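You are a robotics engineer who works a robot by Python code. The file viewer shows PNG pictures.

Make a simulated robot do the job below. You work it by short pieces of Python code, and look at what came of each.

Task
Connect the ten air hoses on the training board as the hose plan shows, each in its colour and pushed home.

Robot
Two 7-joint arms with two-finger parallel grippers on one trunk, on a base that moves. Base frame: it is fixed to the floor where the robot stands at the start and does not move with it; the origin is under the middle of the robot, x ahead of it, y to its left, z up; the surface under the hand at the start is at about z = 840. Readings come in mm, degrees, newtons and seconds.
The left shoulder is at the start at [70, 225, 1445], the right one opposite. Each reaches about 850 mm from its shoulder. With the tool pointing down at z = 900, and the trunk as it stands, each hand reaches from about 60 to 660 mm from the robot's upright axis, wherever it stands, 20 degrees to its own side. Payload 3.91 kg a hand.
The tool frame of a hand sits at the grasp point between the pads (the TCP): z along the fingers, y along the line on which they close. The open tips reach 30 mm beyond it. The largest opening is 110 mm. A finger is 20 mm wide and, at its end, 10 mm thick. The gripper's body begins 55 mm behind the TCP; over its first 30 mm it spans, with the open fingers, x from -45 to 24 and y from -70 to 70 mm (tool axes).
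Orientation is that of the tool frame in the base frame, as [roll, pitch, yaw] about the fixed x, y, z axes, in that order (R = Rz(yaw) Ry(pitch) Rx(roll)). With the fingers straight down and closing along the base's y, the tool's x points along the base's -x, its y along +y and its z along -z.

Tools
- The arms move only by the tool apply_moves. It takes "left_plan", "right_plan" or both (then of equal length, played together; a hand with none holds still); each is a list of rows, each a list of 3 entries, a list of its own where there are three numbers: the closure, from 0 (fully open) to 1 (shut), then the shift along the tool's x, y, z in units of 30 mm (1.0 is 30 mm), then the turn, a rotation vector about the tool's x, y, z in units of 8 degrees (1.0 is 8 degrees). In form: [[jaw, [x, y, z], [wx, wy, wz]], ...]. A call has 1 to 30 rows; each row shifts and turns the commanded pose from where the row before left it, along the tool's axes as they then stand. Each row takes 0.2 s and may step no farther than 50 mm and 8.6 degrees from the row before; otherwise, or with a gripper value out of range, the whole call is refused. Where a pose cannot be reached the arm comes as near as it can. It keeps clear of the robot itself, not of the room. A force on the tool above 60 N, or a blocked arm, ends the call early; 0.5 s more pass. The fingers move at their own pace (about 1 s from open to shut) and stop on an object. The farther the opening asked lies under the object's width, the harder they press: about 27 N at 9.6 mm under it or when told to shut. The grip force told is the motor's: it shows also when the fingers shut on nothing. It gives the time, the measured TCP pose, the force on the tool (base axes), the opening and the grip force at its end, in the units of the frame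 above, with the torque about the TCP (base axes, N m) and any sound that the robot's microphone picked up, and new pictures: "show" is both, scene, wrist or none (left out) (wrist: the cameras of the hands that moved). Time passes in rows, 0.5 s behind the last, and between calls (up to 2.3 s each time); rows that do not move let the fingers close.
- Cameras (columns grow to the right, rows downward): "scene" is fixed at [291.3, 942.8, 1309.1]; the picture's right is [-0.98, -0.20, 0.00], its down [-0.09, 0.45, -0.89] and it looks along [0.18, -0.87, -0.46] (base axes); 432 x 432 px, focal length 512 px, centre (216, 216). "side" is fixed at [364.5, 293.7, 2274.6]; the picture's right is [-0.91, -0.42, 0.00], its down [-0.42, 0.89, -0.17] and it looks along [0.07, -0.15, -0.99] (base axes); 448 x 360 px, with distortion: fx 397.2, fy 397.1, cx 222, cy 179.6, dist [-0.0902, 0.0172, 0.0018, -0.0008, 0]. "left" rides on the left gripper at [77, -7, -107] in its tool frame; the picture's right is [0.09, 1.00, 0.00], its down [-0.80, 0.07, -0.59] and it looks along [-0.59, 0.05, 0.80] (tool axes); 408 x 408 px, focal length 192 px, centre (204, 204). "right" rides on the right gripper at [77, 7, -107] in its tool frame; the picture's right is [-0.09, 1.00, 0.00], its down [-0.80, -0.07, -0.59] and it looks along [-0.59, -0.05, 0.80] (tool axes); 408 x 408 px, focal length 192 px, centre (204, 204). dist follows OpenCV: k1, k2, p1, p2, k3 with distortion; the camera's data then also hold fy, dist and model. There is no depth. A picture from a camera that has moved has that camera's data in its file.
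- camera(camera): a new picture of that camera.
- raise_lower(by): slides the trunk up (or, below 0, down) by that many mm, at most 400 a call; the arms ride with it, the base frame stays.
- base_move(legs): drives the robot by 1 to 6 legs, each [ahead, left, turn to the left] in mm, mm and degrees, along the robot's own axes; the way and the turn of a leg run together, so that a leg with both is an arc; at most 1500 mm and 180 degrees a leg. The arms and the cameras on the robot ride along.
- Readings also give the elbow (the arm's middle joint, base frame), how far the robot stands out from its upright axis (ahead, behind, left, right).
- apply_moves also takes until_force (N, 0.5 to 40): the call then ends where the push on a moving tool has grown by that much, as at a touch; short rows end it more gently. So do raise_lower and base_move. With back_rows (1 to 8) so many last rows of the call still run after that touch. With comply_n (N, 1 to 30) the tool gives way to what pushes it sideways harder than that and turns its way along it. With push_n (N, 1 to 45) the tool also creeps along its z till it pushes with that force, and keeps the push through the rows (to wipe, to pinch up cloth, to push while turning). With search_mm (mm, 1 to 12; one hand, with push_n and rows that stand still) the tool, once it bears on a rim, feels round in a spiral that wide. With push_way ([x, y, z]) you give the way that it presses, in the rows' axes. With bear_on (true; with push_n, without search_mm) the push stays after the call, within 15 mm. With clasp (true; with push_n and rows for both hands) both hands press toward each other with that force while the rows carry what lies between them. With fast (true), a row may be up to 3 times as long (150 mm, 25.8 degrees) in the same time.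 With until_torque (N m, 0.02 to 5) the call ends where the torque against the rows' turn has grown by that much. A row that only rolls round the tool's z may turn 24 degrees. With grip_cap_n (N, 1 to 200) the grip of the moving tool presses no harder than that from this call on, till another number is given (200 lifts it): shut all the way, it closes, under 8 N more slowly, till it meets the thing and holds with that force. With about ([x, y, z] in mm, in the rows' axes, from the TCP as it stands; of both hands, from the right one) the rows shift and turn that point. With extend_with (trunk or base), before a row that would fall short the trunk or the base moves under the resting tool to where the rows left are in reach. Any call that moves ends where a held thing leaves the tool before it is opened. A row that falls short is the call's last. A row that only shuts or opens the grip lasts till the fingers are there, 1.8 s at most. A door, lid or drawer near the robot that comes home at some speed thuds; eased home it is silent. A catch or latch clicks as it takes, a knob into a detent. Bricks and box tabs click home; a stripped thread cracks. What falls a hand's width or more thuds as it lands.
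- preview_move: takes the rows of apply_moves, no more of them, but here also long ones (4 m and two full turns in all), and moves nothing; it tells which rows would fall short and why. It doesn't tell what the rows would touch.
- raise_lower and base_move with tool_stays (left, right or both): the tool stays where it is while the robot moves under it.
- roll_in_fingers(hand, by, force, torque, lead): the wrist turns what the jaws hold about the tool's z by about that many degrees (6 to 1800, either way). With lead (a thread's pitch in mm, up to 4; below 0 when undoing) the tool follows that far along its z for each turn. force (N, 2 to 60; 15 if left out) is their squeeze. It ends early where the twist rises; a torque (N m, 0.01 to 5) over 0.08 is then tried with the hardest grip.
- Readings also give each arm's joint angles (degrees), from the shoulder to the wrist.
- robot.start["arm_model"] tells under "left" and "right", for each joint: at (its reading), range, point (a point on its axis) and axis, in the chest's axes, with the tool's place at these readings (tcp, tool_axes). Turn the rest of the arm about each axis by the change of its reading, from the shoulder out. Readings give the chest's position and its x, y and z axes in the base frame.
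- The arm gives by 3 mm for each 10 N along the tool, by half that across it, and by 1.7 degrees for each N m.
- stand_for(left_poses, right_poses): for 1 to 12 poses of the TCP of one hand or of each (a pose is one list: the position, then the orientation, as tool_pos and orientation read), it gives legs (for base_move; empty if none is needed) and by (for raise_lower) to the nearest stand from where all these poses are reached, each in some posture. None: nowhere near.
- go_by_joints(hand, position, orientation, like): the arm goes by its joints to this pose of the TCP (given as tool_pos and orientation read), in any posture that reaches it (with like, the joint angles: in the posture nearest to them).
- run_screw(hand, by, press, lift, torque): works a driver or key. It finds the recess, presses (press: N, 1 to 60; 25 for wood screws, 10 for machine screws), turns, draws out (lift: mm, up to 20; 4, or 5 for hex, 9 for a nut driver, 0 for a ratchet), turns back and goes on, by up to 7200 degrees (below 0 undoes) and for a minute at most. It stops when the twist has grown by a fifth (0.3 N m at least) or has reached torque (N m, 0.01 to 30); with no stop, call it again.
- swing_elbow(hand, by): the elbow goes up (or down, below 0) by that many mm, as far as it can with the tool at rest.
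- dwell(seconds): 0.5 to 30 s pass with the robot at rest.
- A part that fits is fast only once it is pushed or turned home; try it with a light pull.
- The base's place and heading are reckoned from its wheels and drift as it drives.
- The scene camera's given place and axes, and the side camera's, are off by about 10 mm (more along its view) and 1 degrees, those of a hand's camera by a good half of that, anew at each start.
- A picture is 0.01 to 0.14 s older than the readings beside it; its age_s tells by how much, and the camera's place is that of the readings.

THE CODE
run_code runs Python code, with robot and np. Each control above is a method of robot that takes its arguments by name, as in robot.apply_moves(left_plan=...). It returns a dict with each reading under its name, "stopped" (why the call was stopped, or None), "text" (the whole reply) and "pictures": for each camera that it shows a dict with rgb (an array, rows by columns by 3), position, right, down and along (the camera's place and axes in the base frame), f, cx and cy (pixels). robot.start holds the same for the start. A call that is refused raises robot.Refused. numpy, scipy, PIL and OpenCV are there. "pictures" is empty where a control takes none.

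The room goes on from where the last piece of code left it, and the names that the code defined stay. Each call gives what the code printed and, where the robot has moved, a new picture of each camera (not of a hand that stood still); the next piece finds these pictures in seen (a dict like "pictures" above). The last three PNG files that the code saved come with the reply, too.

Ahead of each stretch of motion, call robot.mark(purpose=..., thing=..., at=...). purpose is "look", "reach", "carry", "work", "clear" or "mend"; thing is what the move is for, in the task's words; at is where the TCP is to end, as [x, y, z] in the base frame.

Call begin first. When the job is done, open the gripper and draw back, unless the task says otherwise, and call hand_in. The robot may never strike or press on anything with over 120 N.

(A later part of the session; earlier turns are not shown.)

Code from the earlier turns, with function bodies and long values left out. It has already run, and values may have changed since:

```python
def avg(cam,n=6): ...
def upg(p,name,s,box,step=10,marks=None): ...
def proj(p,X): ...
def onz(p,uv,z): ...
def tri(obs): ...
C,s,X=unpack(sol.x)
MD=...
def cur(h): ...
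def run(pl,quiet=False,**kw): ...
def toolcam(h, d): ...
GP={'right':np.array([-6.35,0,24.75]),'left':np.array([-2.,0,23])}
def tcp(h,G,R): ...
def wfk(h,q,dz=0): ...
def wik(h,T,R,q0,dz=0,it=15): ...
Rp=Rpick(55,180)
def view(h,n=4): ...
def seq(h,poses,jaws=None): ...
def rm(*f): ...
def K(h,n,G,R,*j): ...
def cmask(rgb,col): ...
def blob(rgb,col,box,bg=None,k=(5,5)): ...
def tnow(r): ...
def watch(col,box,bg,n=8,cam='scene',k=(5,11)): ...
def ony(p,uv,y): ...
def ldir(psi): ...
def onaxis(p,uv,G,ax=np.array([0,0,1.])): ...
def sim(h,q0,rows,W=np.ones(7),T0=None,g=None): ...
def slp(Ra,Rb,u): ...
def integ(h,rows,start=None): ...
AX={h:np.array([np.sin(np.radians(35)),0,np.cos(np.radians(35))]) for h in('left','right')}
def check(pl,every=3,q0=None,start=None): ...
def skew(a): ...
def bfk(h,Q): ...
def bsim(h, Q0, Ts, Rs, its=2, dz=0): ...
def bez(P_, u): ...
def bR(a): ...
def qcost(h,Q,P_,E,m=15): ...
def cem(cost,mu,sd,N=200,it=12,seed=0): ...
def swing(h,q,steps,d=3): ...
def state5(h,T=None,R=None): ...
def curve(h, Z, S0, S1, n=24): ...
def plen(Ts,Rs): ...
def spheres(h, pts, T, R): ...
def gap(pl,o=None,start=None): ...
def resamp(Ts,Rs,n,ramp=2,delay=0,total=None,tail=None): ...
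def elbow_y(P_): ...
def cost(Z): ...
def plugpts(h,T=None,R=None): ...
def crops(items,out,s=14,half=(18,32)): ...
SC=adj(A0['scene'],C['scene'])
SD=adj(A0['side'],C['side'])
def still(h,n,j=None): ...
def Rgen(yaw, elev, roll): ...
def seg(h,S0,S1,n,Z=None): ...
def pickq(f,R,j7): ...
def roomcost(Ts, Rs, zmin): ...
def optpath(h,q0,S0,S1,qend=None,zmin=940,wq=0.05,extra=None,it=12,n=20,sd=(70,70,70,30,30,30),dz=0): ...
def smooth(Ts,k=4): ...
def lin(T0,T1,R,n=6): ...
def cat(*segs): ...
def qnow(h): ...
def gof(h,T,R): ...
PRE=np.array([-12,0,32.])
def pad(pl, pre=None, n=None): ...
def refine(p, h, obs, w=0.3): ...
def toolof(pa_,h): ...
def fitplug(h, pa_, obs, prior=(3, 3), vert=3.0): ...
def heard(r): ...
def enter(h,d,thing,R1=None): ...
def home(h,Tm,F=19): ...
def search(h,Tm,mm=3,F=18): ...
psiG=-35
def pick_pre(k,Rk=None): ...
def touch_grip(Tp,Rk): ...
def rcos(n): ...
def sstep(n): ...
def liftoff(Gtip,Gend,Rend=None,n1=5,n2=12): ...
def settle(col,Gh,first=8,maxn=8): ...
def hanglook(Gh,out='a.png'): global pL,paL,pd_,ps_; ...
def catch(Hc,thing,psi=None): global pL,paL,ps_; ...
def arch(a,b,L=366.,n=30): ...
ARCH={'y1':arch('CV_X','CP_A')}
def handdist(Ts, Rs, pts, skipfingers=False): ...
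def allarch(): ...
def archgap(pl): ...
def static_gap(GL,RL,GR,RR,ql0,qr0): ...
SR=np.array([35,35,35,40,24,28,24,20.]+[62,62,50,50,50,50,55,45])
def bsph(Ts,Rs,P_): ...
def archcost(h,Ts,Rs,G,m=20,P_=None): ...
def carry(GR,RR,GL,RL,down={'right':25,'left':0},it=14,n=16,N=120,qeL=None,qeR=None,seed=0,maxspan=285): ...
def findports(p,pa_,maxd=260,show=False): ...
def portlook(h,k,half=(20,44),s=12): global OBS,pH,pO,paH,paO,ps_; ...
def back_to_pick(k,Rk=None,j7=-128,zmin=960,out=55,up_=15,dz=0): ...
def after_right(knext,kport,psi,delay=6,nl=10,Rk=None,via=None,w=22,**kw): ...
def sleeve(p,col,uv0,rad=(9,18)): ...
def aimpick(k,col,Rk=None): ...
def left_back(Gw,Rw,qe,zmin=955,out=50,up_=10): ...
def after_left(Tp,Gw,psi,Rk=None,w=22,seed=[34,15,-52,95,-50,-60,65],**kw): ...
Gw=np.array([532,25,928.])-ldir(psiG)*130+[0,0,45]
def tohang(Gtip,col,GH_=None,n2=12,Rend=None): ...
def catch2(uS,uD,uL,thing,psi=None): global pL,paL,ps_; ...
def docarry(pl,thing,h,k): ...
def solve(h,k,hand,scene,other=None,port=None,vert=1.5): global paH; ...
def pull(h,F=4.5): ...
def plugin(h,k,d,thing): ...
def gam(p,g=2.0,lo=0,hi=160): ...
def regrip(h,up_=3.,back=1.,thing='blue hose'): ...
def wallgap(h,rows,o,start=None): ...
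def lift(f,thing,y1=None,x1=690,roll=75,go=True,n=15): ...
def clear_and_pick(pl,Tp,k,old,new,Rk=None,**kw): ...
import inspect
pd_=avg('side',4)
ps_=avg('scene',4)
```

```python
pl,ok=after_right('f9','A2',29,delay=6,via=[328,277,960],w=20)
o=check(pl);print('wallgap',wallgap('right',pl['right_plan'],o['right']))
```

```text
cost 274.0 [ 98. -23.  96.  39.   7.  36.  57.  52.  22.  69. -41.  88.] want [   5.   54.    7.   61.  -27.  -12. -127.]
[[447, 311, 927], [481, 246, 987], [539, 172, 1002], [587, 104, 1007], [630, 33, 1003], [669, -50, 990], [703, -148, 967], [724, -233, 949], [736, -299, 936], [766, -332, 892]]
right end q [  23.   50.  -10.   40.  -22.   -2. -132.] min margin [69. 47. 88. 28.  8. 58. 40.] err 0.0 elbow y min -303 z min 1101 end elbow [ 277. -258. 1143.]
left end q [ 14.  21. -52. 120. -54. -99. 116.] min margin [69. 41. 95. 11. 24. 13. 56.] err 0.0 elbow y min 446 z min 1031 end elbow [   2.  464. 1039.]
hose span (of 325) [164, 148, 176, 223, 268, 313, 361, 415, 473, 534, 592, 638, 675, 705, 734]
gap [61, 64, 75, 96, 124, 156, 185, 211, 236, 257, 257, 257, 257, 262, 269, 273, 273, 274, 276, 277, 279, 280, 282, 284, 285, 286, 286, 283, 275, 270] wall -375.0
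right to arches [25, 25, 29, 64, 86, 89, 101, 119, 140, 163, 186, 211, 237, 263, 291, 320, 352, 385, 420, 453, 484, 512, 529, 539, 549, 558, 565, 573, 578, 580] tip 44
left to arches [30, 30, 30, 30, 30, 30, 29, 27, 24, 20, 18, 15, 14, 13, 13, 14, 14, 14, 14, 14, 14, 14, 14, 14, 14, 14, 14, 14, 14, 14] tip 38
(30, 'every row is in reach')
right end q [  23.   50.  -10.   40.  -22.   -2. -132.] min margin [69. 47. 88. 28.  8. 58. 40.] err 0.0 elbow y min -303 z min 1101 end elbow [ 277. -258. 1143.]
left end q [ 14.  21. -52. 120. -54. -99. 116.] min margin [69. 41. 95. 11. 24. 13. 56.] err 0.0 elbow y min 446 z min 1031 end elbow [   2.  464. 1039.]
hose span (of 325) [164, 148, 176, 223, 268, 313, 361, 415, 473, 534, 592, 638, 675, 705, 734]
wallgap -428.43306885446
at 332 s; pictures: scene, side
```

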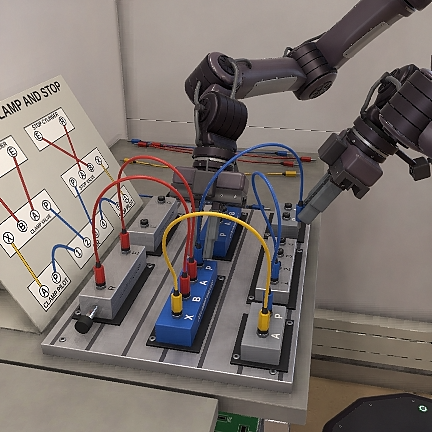

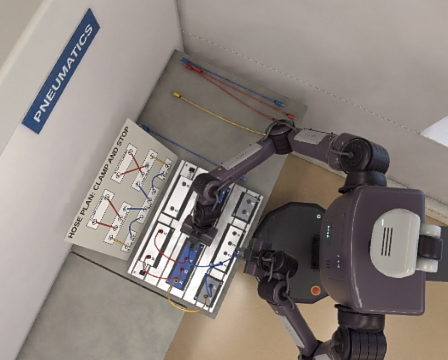

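```python
print(SR)
for x,p_ in list(zip(o['right'],integ('right',pl['right_plan'])))[16:]:
    s_=spheres('right',x[2],*p_);v=s_[0][:,1]-s_[1];i=v.argmin();print(gof('right',*p_).round(),i,s_[0][i].round(),s_[1][i],v[i].round(),p_[1][:,2].round(2),p_[1][:,0].round(2))
```

```text
[35. 35. 35. 40. 24. 28. 24. 20. 62. 62. 50. 50. 50. 50. 55. 45.]
[669. -50. 990.] 9 [ 621. -264. 1156.] 50 -314.0 [ 0.18  0.89 -0.42] [ 0.97 -0.1   0.2 ]
[681. -82. 983.] 9 [ 614. -289. 1143.] 50 -339.0 [ 0.25  0.89 -0.39] [ 0.94 -0.12  0.33]
[ 693. -115.  975.] 9 [ 600. -314. 1130.] 50 -364.0 [ 0.34  0.87 -0.36] [ 0.88 -0.16  0.45]
[ 703. -148.  967.] 9 [ 584. -339. 1120.] 50 -389.0 [ 0.44  0.82 -0.36] [ 0.81 -0.19  0.55]
[ 711. -179.  960.] 9 [ 565. -361. 1113.] 50 -411.0 [ 0.54  0.76 -0.37] [ 0.74 -0.21  0.64]
[ 718. -208.  954.] 9 [ 545. -374. 1108.] 50 -424.0 [ 0.63  0.67 -0.4 ] [ 0.68 -0.22  0.7 ]
[ 724. -233.  949.] 9 [ 527. -378. 1105.] 50 -428.0 [ 0.7   0.57 -0.43] [ 0.63 -0.2   0.75]
[ 728. -257.  944.] 9 [ 514. -376. 1103.] 50 -426.0 [ 0.76  0.46 -0.46] [ 0.59 -0.17  0.79]
[ 733. -279.  940.] 9 [ 505. -370. 1102.] 50 -420.0 [ 0.79  0.34 -0.5 ] [ 0.57 -0.13  0.81]
[ 736. -299.  936.] 9 [ 500. -361. 1102.] 50 -411.0 [ 0.82  0.22 -0.53] [ 0.56 -0.08  0.82]
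[ 740. -316.  932.] 14 [ 659. -365.  985.] 35 -400.0 [ 0.82  0.09 -0.56] [ 0.56 -0.03  0.83]
[ 750. -330.  918.] 14 [ 667. -370.  976.] 35 -405.0 [ 0.82 -0.   -0.57] [ 0.57 -0.    0.82]
[ 766. -332.  892.] 14 [ 683. -372.  949.] 35 -407.0 [ 0.82 -0.   -0.57] [ 0.57 -0.    0.82]
[ 774. -332.  879.] 14 [ 691. -372.  936.] 35 -407.0 [ 0.82 -0.   -0.57] [ 0.57 -0.    0.82]
at 332 s; pictures: none, as the robot has not moved
```

```python
def wallcost(Ts,Rs,P_,lim=-378):
    s_=bsph(Ts,Rs,P_);y=s_[...,1]-SR
    return (np.clip(lim-y[:,:,10:],0,None)**2).max((1,2))+(np.clip(-407-y[:,:,:8],0,None)**2).max((1,2))
def back_to_pick(k,Rk=None,j7=-128,zmin=960,out=55,up_=15,dz=0,it=16,G2=None):
    Rk=Rp if Rk is None else Rk
    T,R=cur('right');T1=T-R[:,2]*out+[0,0,up_];s1=lin(T,T1,R)
    q1=bsim('right',qnow('right'),(s1[0]+wfk('right',qnow('right'))[0]-T)[None],s1[1][None])[0][0,-1]
    G2=X[k]+([-45,0,85] if G2 is None else G2);qe=pickq(G2,Rk,j7)
    ex=lambda Ts,Rs,G,Q,P_:0.5*archcost('right',Ts,Rs,G-Rs@AX['right']*20)+wallcost(Ts,Rs,P_)
    Ts,Rs,b=optpath('right',q1,(gof('right',T1,R),R),(G2,Rk),qe,zmin,wq=0.15,extra=ex,it=it);print('cost',b[0].round(),b[1].round(),'want',qe.round())
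    Ts,Rs=cat(s1,(Ts,Rs),lin(Ts[-1],tcp('right',X[k]+PRE,Rk),Rk));return smooth(Ts),Rs
def wallrows(pl):
    o=sim('right',pl['right_plan']) if False else check(pl)['right'];L=[]
    for x,p_ in zip(o,integ('right',pl['right_plan'])):
        s_=spheres('right',x[2],*p_);v=s_[0][:,1]-s_[1];L.append((int(v[:12].min()),int(v[12:].min())))
    print('wall (arm, hand)',[l for l in L if min(l)<-350])
pl,ok=after_right('f9','A2',29,delay=6,via=[328,277,960],w=20,G2=np.array([-45,20,85.]));wallrows(pl)
```

```text
cost 246.0 [  71. -138.  161.   70.  -38.  109.   67.  118.  -75.   71.  -46.   26.] want [   4.   53.    7.   65.  -26.  -14. -126.]
[[447, 311, 927], [461, 259, 984], [489, 206, 1003], [524, 149, 1016], [565, 88, 1019], [617, 18, 1003], [670, -57, 965], [703, -125, 936], [723, -194, 923], [736, -269, 925], [766, -327, 892]]
right end q [  23.   50.   -9.   40.  -22.   -3. -133.] min margin [66. 47. 91. 34. 11. 50. 39.] err 0.0 elbow y min -297 z min 1101 end elbow [ 277. -258. 1143.]
left end q [ 14.  21. -52. 120. -54. -99. 116.] min margin [69. 41. 95. 11. 24. 13. 56.] err 0.0 elbow y min 446 z min 1031 end elbow [   2.  464. 1039.]
hose span (of 325) [164, 147, 154, 174, 203, 241, 286, 340, 396, 450, 496, 537, 577, 619, 663, 710, 740]
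gap [61, 64, 76, 89, 100, 117, 134, 152, 172, 192, 206, 220, 237, 257, 270, 272, 271, 270, 269, 268, 268, 267, 268, 269, 271, 273, 275, 278, 281, 283, 282, 274, 270] wall -369.0
right to arches [25, 25, 29, 59, 85, 97, 100, 106, 116, 129, 145, 163, 182, 204, 228, 253, 281, 309, 336, 362, 386, 410, 433, 455, 464, 476, 489, 504, 522, 538, 559, 573, 580] tip 44
left to arches [30, 30, 30, 30, 30, 30, 29, 27, 24, 20, 18, 15, 14, 13, 13, 14, 14, 14, 14, 14, 14, 14, 14, 14, 14, 14, 14, 14, 14, 14, 14, 14, 14] tip 38
(33, 'every row is in reach')
right end q [  23.   50.   -9.   40.  -22.   -3. -133.] min margin [66. 47. 91. 34. 11. 50. 39.] err 0.0 elbow y min -297 z min 1101 end elbow [ 277. -258. 1143.]
left end q [ 14.  21. -52. 120. -54. -99. 116.] min margin [69. 41. 95. 11. 24. 13. 56.] err 0.0 elbow y min 446 z min 1031 end elbow [   2.  464. 1039.]
hose span (of 325) [164, 147, 154, 174, 203, 241, 286, 340, 396, 450, 496, 537, 577, 619, 663, 710, 740]
wall (arm, hand) [(-352, -259), (-363, -278), (-367, -292), (-367, -303), (-366, -311), (-365, -317), (-365, -321), (-366, -339), (-369, -357), (-371, -372), (-379, -390), (-384, -401), (-388, -406)]
at 332 s; pictures: scene, side
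```

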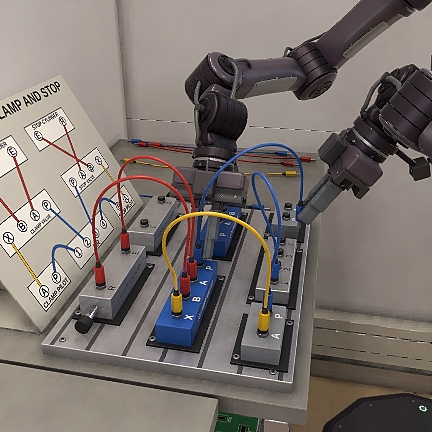

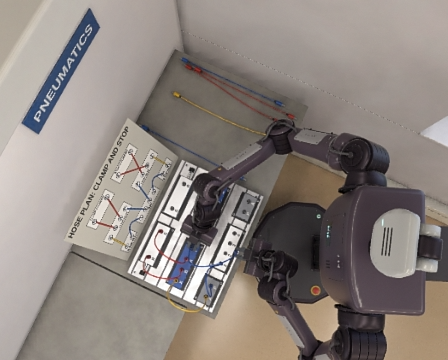

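```python
import io,contextlib
best=None
for G2,out,j7 in(([-35,15,70.],45,-128),([-35,25,70.],50,-124),([-40,10,75.],45,-120),([-30,10,60.],45,-128)):
    buf=io.StringIO()
    with contextlib.redirect_stdout(buf):
        pl_,ok=after_right('f9','A2',29,delay=6,via=[328,277,960],w=20,G2=np.array(G2),out=out,j7=j7);wallrows(pl_)
    n=len(pl_['right_plan']);print(G2,n,ok)
    if ok and (best is None or n<best[0]): best=(n,pl_,buf.getvalue())
print(best[2]);pl=best[1]
```

```text
[-35, 15, 70.0] 32 True
[-35, 25, 70.0] 30 True
[-40, 10, 75.0] 31 True
[-30, 10, 60.0] 29 True
cost 284.0 [-96. -64.  87.  50. -31.  85. 151. 161. -18.  33. -10.  89.] want [  12.   53.   -2.   54.  -23.   -9. -127.]
[[447, 311, 928], [450, 263, 972], [462, 211, 981], [488, 159, 985], [533, 103, 982], [613, 30, 964], [709, -75, 934], [753, -181, 915], [760, -281, 908], [774, -332, 879]]
right end q [  24.   54.  -21.   41.  -18.    0. -123.] min margin [80. 47. 77. 21. 12. 66. 49.] err 0.0 elbow y min -294 z min 1101 end elbow [ 279. -267. 1155.]
left end q [ 14.  21. -52. 120. -54. -99. 116.] min margin [69. 41. 95. 11. 24. 13. 56.] err 0.0 elbow y min 446 z min 1031 end elbow [   2.  464. 1039.]
hose span (of 325) [164, 147, 141, 149, 168, 200, 245, 304, 383, 476, 557, 617, 668, 710, 740]
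gap [61, 64, 75, 83, 89, 100, 112, 125, 140, 157, 175, 191, 204, 222, 245, 274, 272, 268, 264, 264, 266, 269, 273, 277, 280, 283, 284, 280, 275] wall -364.0
right to arches [25, 24, 29, 53, 76, 95, 107, 121, 129, 136, 146, 156, 169, 185, 204, 228, 261, 299, 341, 385, 425, 457, 479, 500, 521, 541, 555, 574, 580] tip 44
left to arches [30, 30, 30, 30, 30, 30, 29, 27, 24, 20, 18, 15, 14, 13, 13, 14, 14, 14, 14, 14, 14, 14, 14, 14, 14, 14, 14, 14, 14] tip 38
(29, 'every row is in reach')
right end q [  24.   54.  -21.   41.  -18.    0. -123.] min margin [80. 47. 77. 21. 12. 66. 49.] err 0.0 elbow y min -294 z min 1101 end elbow [ 279. -267. 1155.]
left end q [ 14.  21. -52. 120. -54. -99. 116.] min margin [69. 41. 95. 11. 24. 13. 56.] err 0.0 elbow y min 446 z min 1031 end elbow [   2.  464. 1039.]
hose span (of 325) [164, 147, 141, 149, 168, 200, 245, 304, 383, 476, 557, 617, 668, 710, 740]
wall (arm, hand) [(-352, -276), (-367, -303), (-374, -328), (-378, -351), (-378, -372), (-373, -385), (-384, -402), (-388, -406)]
at 332 s; pictures: scene, side
```

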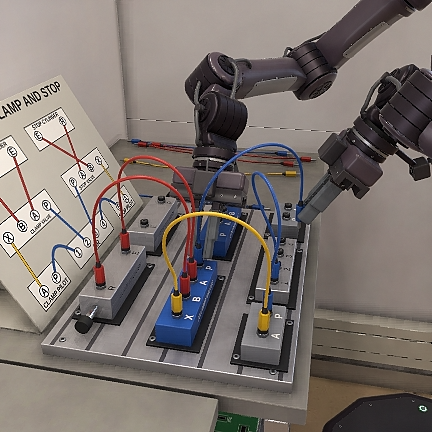

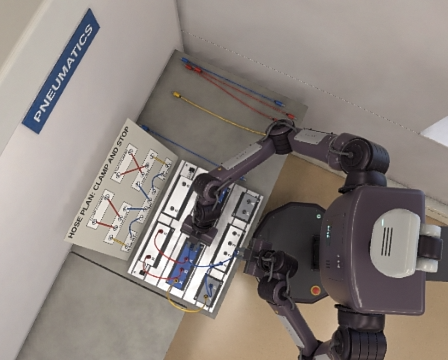

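```python
r=docarry(pl,'blue hose','left','A2')
```

```text
t 339.7 stopped None chest [-28.5, 112.8, 1314.6]
right pos=[759.1, -330.3, 901.9] orient=[-179.7, -55.1, -0.1] force=[0.5, -0.3, 0.1] torque=[0.02, -0.01, -0.01] width=19.8 force=0.1 joint =[26.1, 55.6, -27.4, 41.0, -16.4, 1.2, -117.8] elbow=[279.3, -268.7, 1166.4]
left pos=[318.2, 273.0, 957.1] orient=[179.9, 34.7, -151.5] force=[0.0, -0.9, -0.4] torque=[0.02, -0.02, 0.0] width=11.2 force=26.8 joint =[13.6, 21.6, -51.2, 120.4, -52.5, -98.3, 114.2] elbow=[0.5, 467.1, 1042.4]
  | left joints allow a turn about the tool's z of: [70.0, -130.0]
  | right joints allow a turn about the tool's z of: [360.0, -130.0]
A2 0.73 [206.7 135.9] [2.3 1.5] | A3 0.79 [166.7 117.4] [2.4 1.8] | A4 0.77 [115.3  93.5] [2.7 2.1] | SV_P 0.6 [101.6 169.8] [0.4 1.3] | 
refined [-1.52 -0.99 -0.01  0.13 -0.01 -0.06] {'A2': [-0.5, 0.1], 'A3': [-0.3, -0.1], 'A4': [-0.3, -0.2], 'SV_P': [1.0, -0.1]}
scene tip,centre,back,boot,port [[277.2, 250.5], [278.1, 236.2], [278.5, 229.1], [278.8, 224.3], [276.6, 262.5]]
left tip,centre,back,boot,port [[203.9, 155.8], [202.5, 182.3], [201.7, 196.0], [201.2, 205.5], [206.2, 136.0]]
at 340 s; pictures: scene, right, left, side, a.png
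```

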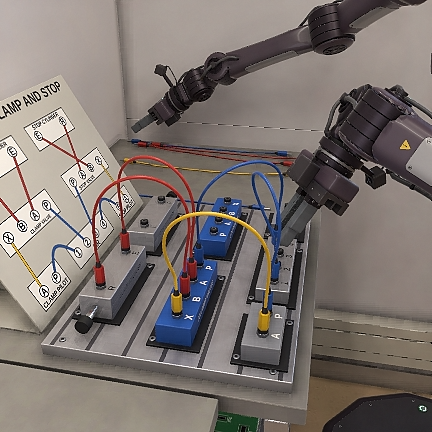

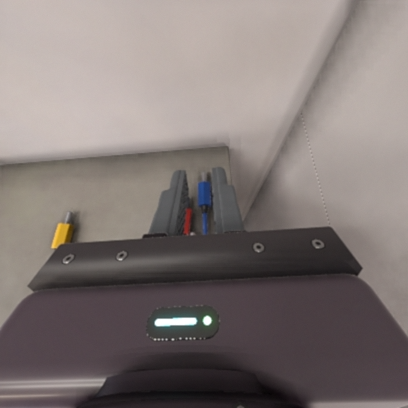

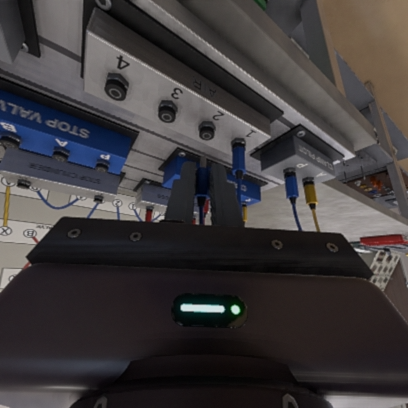

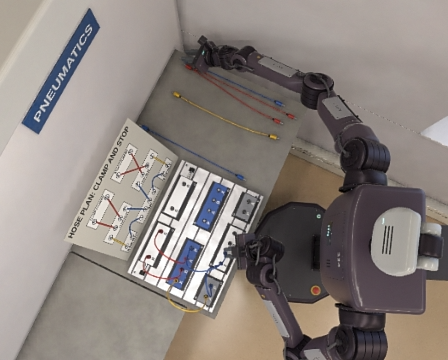

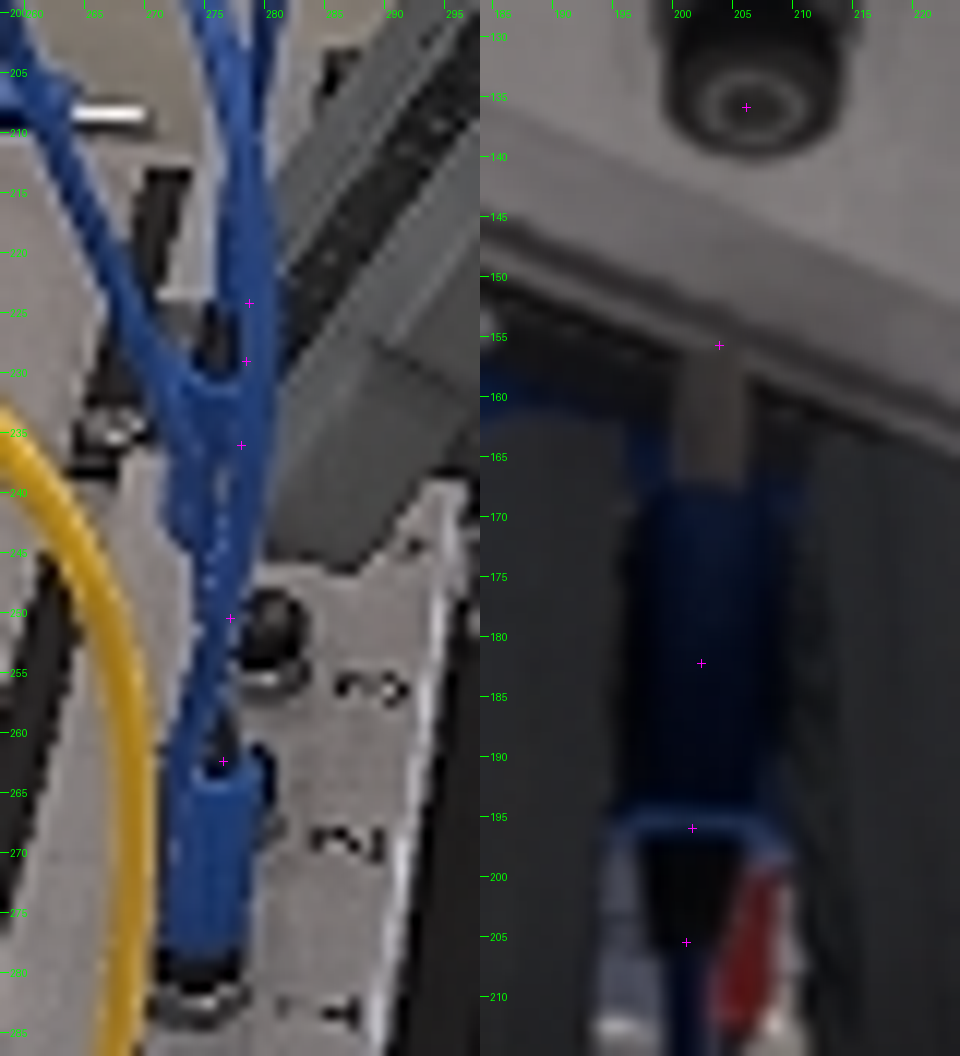

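```python
im=np.clip(pH.astype(float)*2.2,0,255).astype(np.uint8);upg(im,'b.png',16,(185,145,220,210))
d=solve('left','A2',[(203.3,156.2),(201.6,198.0)],[None,(276.3,230.1)],vert=2)
```

```text
Traceback (most recent call last):
  File "code109", line 1, in <module>
    im=np.clip(pH.astype(float)*2.2,0,255).astype(np.uint8);upg(im,'b.png',16,(185,145,220,210))
               ^^^^^^^^^
AttributeError: 'dict' object has no attribute 'astype'
at 340 s; pictures: none, as the robot has not moved
```

```python
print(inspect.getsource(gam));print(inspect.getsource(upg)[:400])
im=dict(pH,rgb=np.clip(pH['rgb'].astype(float)*2.2,0,255).astype(np.uint8));upg(im,'b.png',14,(185,145,220,210))
d=solve('left','A2',[(203.3,156.2),(201.6,198.0)],[None,(276.3,230.1)],vert=2)
```

```text
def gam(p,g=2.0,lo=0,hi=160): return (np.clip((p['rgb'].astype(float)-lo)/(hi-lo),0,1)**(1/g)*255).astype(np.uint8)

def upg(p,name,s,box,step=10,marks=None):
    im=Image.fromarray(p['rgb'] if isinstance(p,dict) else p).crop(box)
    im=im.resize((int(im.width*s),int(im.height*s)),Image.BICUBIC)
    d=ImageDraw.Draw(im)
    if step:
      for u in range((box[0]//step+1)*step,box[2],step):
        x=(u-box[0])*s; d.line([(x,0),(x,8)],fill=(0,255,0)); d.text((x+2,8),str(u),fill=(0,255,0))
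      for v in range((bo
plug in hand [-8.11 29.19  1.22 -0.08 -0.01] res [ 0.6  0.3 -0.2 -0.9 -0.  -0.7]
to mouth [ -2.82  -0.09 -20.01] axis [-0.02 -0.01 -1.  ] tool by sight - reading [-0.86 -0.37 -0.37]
at 340 s; pictures: b.png
```

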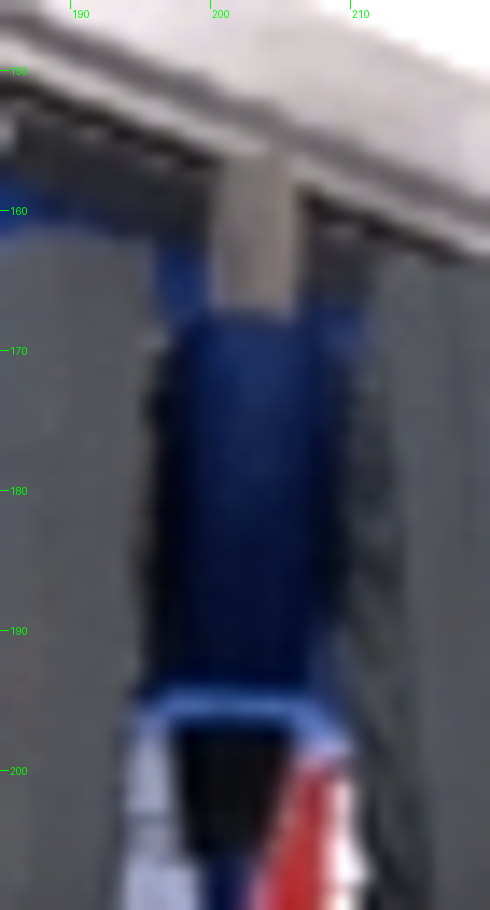

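```python
d=solve('left','A2',[(203.5,157.3),(201.6,197.8)],[None,(276.3,230.1)],vert=2)
if np.hypot(d[0],d[1])<4.5: ok=plugin('left','A2',d,'blue hose')
```

```text
plug in hand [-8.58 29.41 -0.57  0.03 -0.  ] res [ 0.3 -0.2 -0.1 -0.3 -0.2 -0.8]
to mouth [ -3.88  -0.86 -20.09] axis [ 0.01  0.   -1.  ] tool by sight - reading [-0.86 -0.37 -0.37]
enter: depth 2.4 force [0.9, 0.0, 1.1] [] stopped in row 8 (
t 345.8 stopped stopped in row 2 (left hand): it sank and bears again, or is held from two sides; the commanded pose is now the measured one chest [-28.7, 112.9, 1314.4]
left pos=[313.7, 272.9, 923.0] orient=[179.8, 37.6, -151.2] force=[-1.0, -0.1, 3.5] torque=[0.0, 0.07, 0.05] width=11.2 force=27.0 joint =[25.7, 27.1, -67.5, 116.2, -52.9, -93.5, 130.2] elbow=[37.4, 507.6, 1067.6]
  | left joints allow a turn about the tool's z of: [110.0, -130.0]
  | the left tool went since the first touch: [-0.5, -0.2, -13.0]
  | heard: snap
  | stopped in row 2 (left hand): it sank and bears again, or is held from two sides; the commanded pose is now the measured one
moved [ -1.5   0.5 -11.6] depth 14.014912526782268
pull: rose 0.2 force [-1.1, -1.7, -1.8] [] stopped in row 4 (
OK ['heard: snap']
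at 347 s; pictures: scene, left, side, a.png
```

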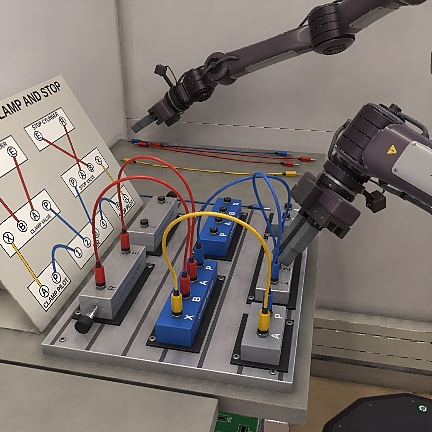

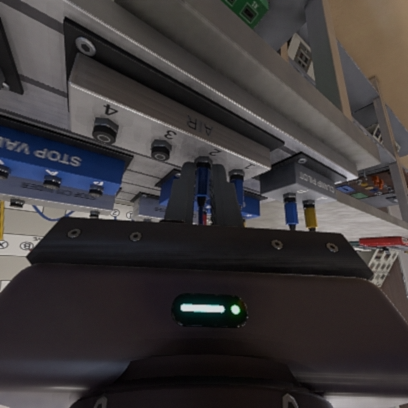

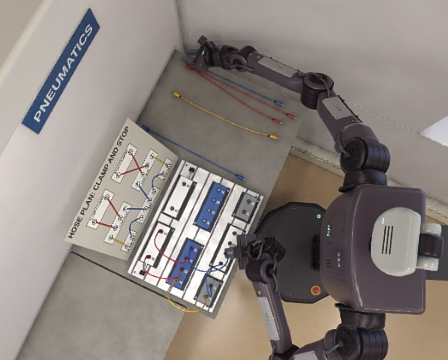

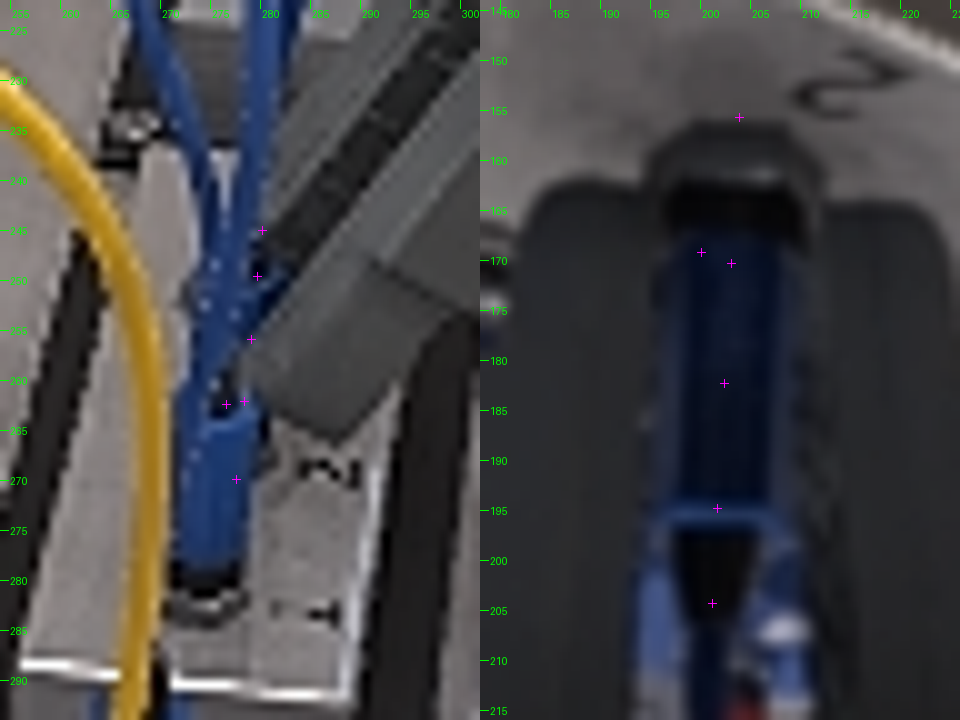

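```python
ARCH['b2']=arch('CV_P','A2')
Tp=aimpick('f9','b');print(Tp,cur('right')[0])
p,_=view('right',5);T,R=cur('right');tc=toolcam('right',C['right']);paR=dict(tc,position=T+R@tc['position'],right=R@tc['right'],down=R@tc['down'],along=R@tc['along'])
Q=np.array([X['f9']+[s,0,0] for s in(25,12.5,0,-12.5)]+[X['f7']+[s,0,0] for s in(25,12.5,0)])
upg(p,'a.png',12,(165,160,240,245),marks=proj(paR,Q));print(proj(paR,Q).round(1))
```

```text
plug seen [ 786.   -331.45  846.  ] was [ 786.4 -331.8  846. ] size [11.5 22.5]
[ 769.06 -331.45  867.14] [ 759.3 -330.4  901.8]
[[203.1 171.3]
 [203.8 182.1]
 [204.4 193.3]
 [205.1 205. ]
 [183.4 197. ]
 [183.7 208.7]
 [184.  220.9]]
at 347 s; pictures: b.png, a.png
```

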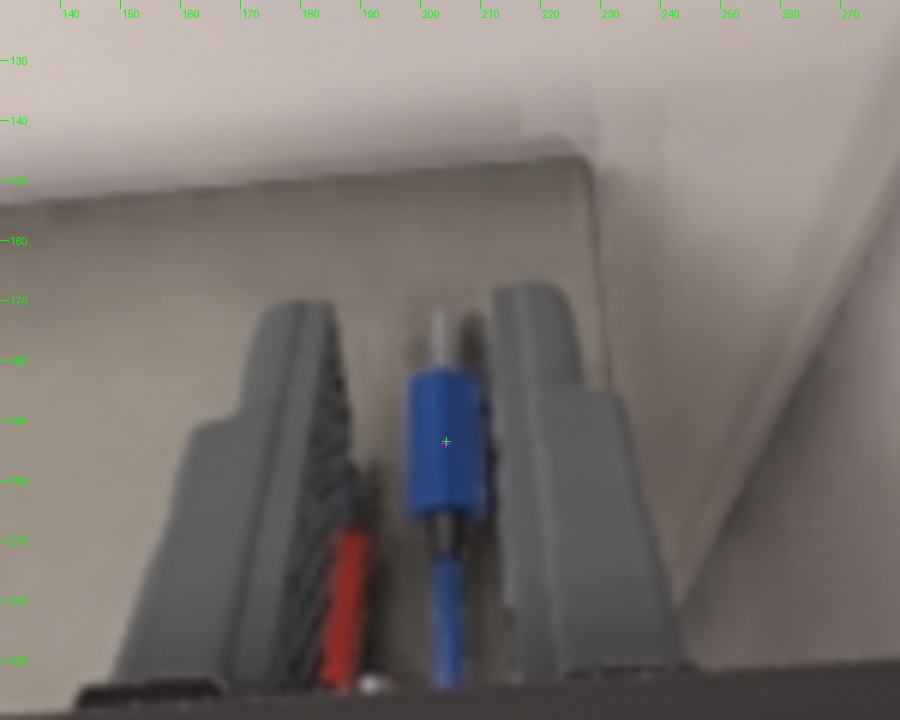

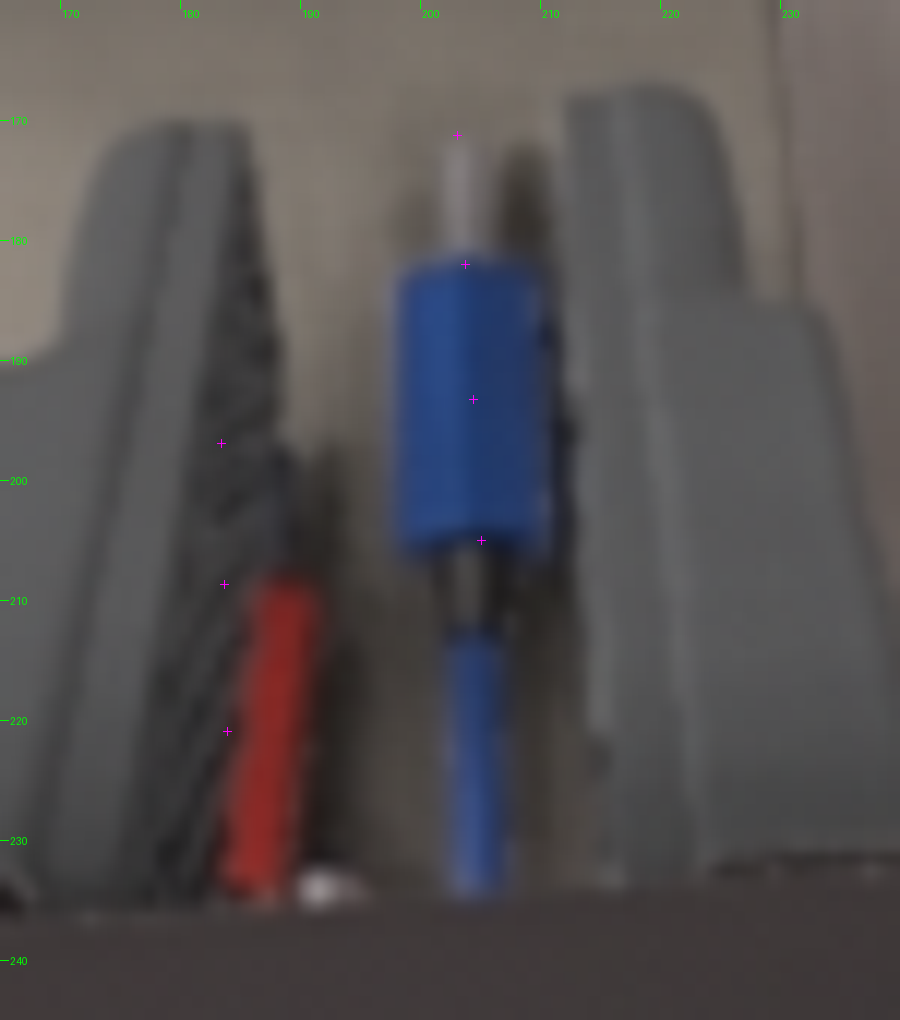

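```python
Tp=Tp+[0.5,0,0]
pl,ok=after_left(Tp+[0,-2.2,0],Gw,psiG,w=20)
o=check(pl);print('wall',wallgap('right',pl['right_plan'],o['right']))
print(robot.preview_move(right_plan=seq('right',[(Tp+[0,-4.4,-3],Rp)])['right_plan'])['text'])
```

```text
cost 81.0 [-33. -59.  33.  -2.   8. -14.  51.  13.   3.   4.  -2.  16.]
[[325, 279, 919], [309, 246, 962], [339, 192, 976], [403, 147, 976], [425, 115, 973], [426, 100, 973]]
left end q [ 29.   3. -50. 100. -67. -63.  71.] min margin [76. 26. 80. 18. 17. 12. 42.] err 0.0 elbow y min 393 z min 1025 end elbow [ 105.  401. 1059.]
right end q [  38.   48.  -33.   22.  -16.    9. -125.] min margin [ 92.  71. 114.  20.  67. 106.  47.] err 0.0 elbow y min -272 z min 1159 end elbow [ 316. -231. 1159.]
hose span (of 325) [737, 743, 702, 636, 586, 565]
gap 218
left to arches [-2, 5, 15, 22, 35, 36, 43, 53, 64, 72, 71, 68] tip 13
(12, 'every row is in reach')
left end q [ 29.   3. -50. 100. -67. -63.  71.] min margin [76. 26. 80. 18. 17. 12. 42.] err 0.0 elbow y min 393 z min 1025 end elbow [ 105.  401. 1059.]
right end q [  38.   48.  -33.   22.  -16.    9. -125.] min margin [ 92.  71. 114.  20.  67. 106.  47.] err 0.0 elbow y min -272 z min 1159 end elbow [ 316. -231. 1159.]
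hose span (of 325) [737, 743, 702, 636, 586, 565]
wall -408.6462761080806
every row is in reach
at 347 s; pictures: scene, side
```

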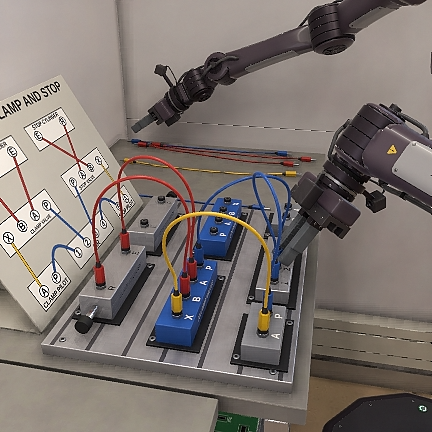

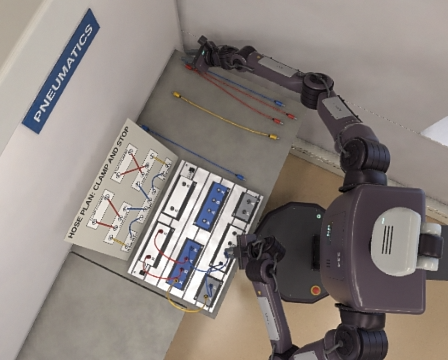

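```python
robot.mark(purpose='clear',thing='blue hose',at=list(integ('left',pl['left_plan'])[-1][0]))
r=run(pl)
p,_=view('right',5);upg(p,'a.png',12,(165,150,240,235))
```

```text
t 350.4 stopped None chest [-26.0, 112.8, 1314.7]
left pos=[409.7, 113.6, 991.0] orient=[179.7, 35.0, 144.9] force=[0.4, -0.4, 0.0] torque=[-0.01, 0.0, 0.03] width=40.1 force=0.0 joint =[30.4, 3.8, -51.3, 100.0, -66.6, -62.6, 72.7] elbow=[108.9, 405.5, 1059.4]
right pos=[770.9, -336.9, 872.3] orient=[-179.6, -55.1, -0.2] force=[-0.3, 0.2, 0.2] torque=[0.02, 0.05, -0.01] width=19.8 force=0.2 joint =[38.8, 47.6, -33.9, 20.1, -16.4, 9.7, -124.8] elbow=[319.3, -227.8, 1160.4]
  | left joints allow a turn about the tool's z of: [320.0, -90.0]
  | right joints allow a turn about the tool's z of: [330.0, -150.0]
at 350 s; pictures: scene, right, left, side, a.png
```

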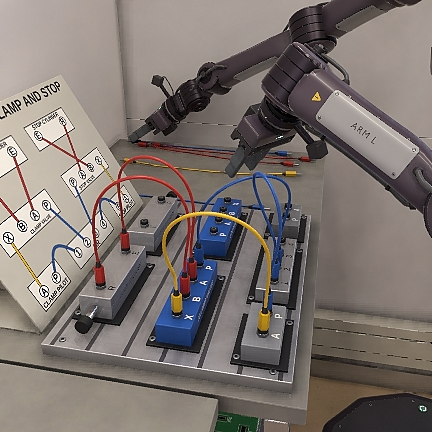

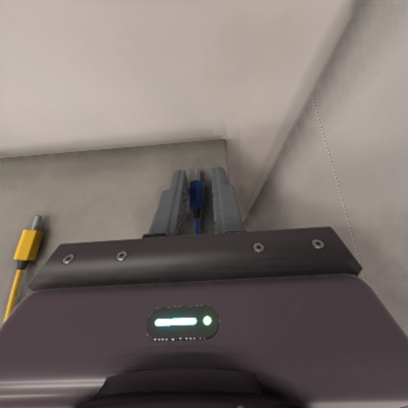

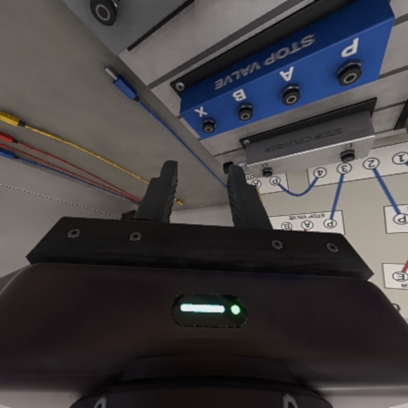

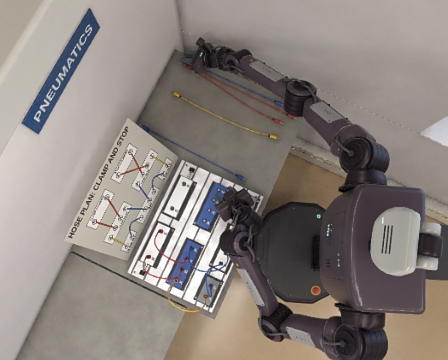

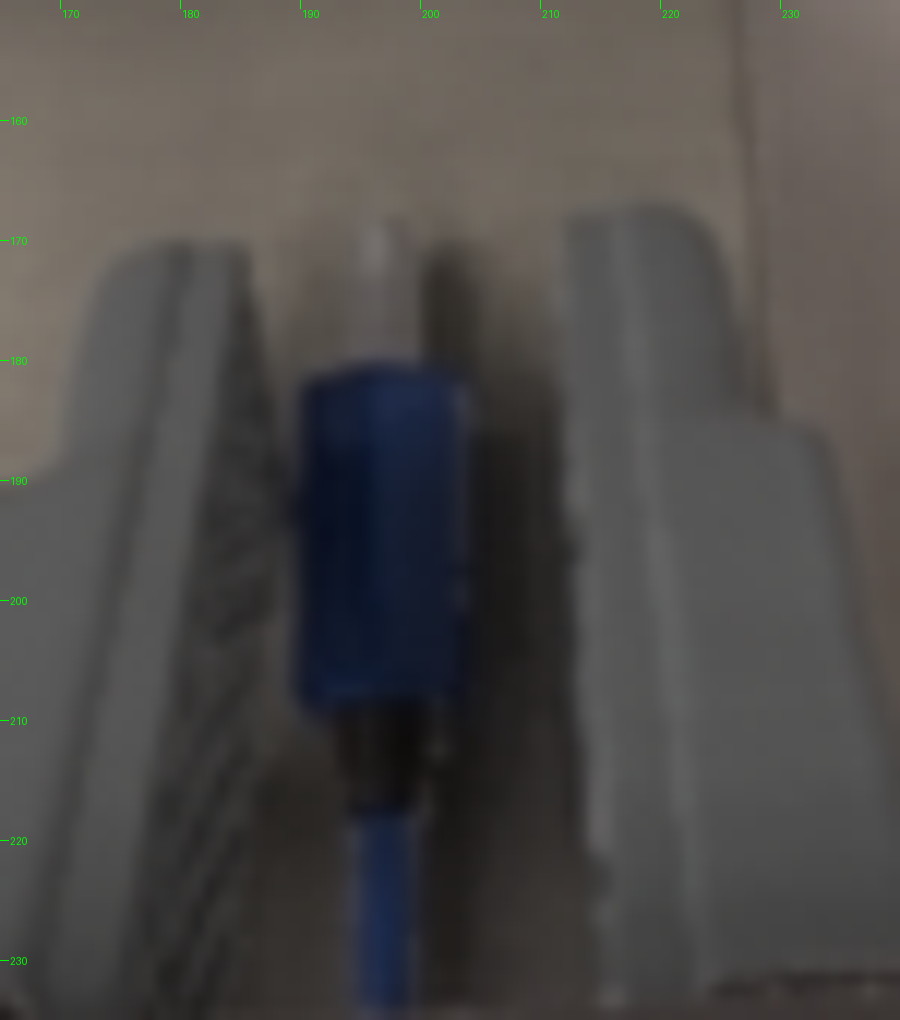

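```python
T=cur('right')[0];Tp=np.array([T[0]-0.8,T[1]-0.5,866.8])
robot.mark(purpose='reach',thing='blue hose',at=list(Tp))
r=touch_grip(Tp,cur('right')[1])
p,_=view('right',4);upg(p,'a.png',10,(165,150,240,235))
X['f9']=gof('right',*cur('right'));print(X['f9'])
for roll,y1 in((0,None),(20,None),(0,-310),(20,-310)):
    print(roll,y1);lift(X['f9'],'blue hose',y1=y1,roll=roll,go=False,n=17)
```

```text
t 353.2 stopped None chest [-25.9, 112.9, 1314.9]
right pos=[770.0, -337.2, 868.5] orient=[179.8, -54.9, 0.4] force=[0.0, -0.2, 0.3] torque=[0.01, 0.0, -0.02] width=12.5 force=27.3 joint =[40.8, 46.2, -36.5, 16.4, -15.6, 11.5, -124.5] elbow=[323.6, -215.8, 1162.6]
  | right joints allow a turn about the tool's z of: [310.0, -140.0]
  | a touch in row 5; it went on from row 6
[ 786.9  -337.17  847.33]
0 None
right end q [ 13. 127. -46.  99.   4.  -2. -54.] min margin [ 57.  20. 101.  27.  64. 109.  49.] err 0.0 elbow y min -351 z min 1159 end elbow [ 172. -318. 1483.]
gap 243 wall -413.0
(17, 'every row is in reach')
20 None
right end q [-27.  67.  59.  87. -53.  -3. -91.] min margin [ 38.  66.  88.  27.  31. 109.  49.] err 0.0 elbow y min -357 z min 1159 end elbow [ 173. -355. 1219.]
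gap 243 wall -449.0
(17, 'every row is in reach')
0 -310
right end q [ 14. 127. -43. 102.   0.  -5. -54.] min margin [ 59.  20. 104.  27.  64. 108.  49.] err 0.0 elbow y min -351 z min 1159 end elbow [ 171. -320. 1481.]
gap 243 wall -413.0
(17, 'every row is in reach')
20 -310
right end q [-26.  66.  57.  92. -52.  -6. -88.] min margin [ 38.  66.  90.  27.  32. 108.  49.] err 0.0 elbow y min -356 z min 1159 end elbow [ 173. -353. 1214.]
gap 243 wall -426.0
(17, 'every row is in reach')
at 353 s; pictures: scene, right, side, a.png
```

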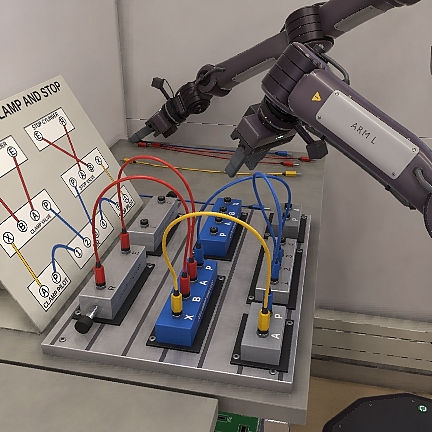

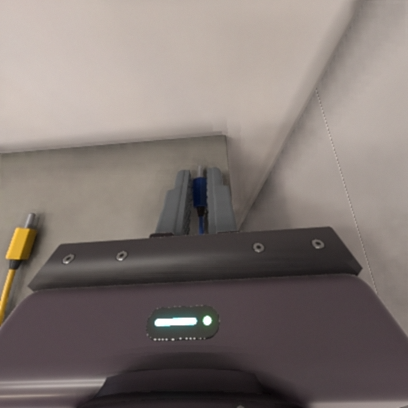

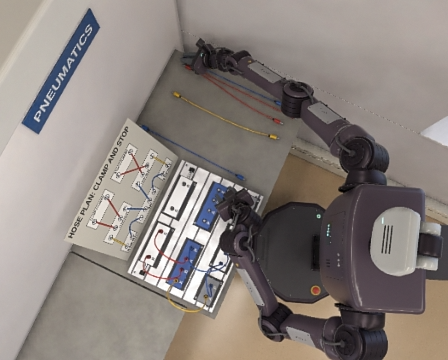

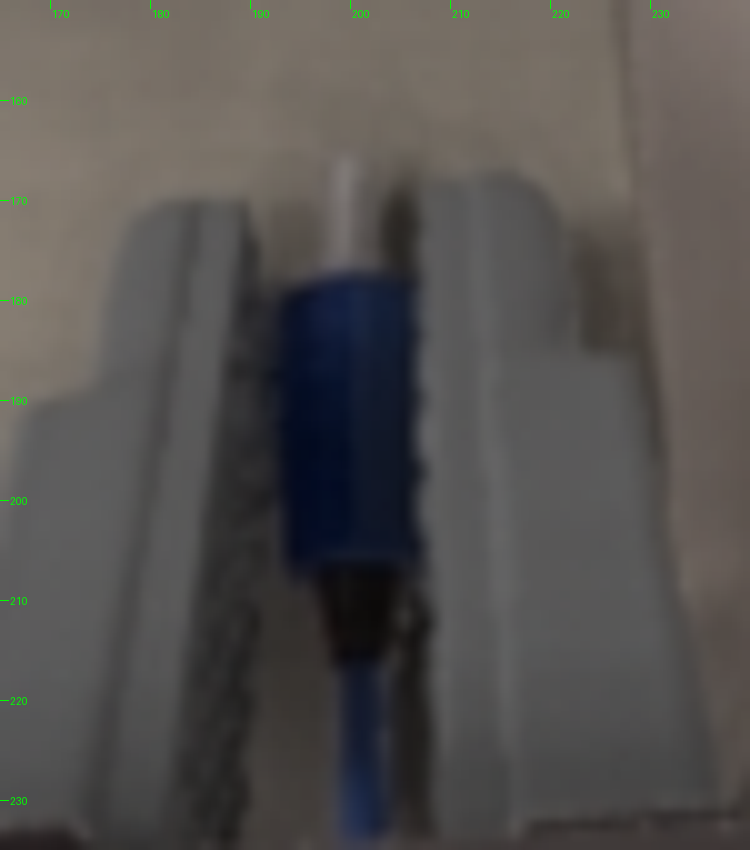

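```python
T,R=cur('right');paR=dict(tc,position=T+R@tc['position'],right=R@tc['right'],down=R@tc['down'],along=R@tc['along'])
uv,sz=sleeve(p,'b',(200,192));G=onz(paR,uv,846.0);print(uv,sz,G,R.T@(G-T))
for nm,uv in(('tip',(199.6,166.3)),('front',(200,178.3)),('back',(200.6,207.5))): g=onz(paR,uv,846.);print(nm,g.round(1),(R.T@(g-T)).round(1))
Q=np.array([T+R@(GP['right']+AX['right']*s) for s in(25.4,12.6,0,-12.6)]);print(proj(paR,Q).round(1))
pd_=avg('side',4);upg(pd_,'a.png',9,(165,25,305,135));ps_=avg('scene',4);upg(ps_,'b.png',12,(115,115,190,165))
```

```text
[199.49 192.06] [12.25 27.  ] [ 785.67 -336.22  846.  ] [-9.39 -0.96 25.76]
tip [ 809.8 -337.4  846. ] [ 4.5  0.3 45.5]
front [ 798.3 -337.2  846. ] [-2.2  0.1 36.1]
back [ 772.1 -336.5  846. ] [-17.2  -0.7  14.7]
[[199.  163.1]
 [199.7 176.3]
 [200.4 190. ]
 [201.2 204.4]]
at 353 s; pictures: a.png, b.png
```

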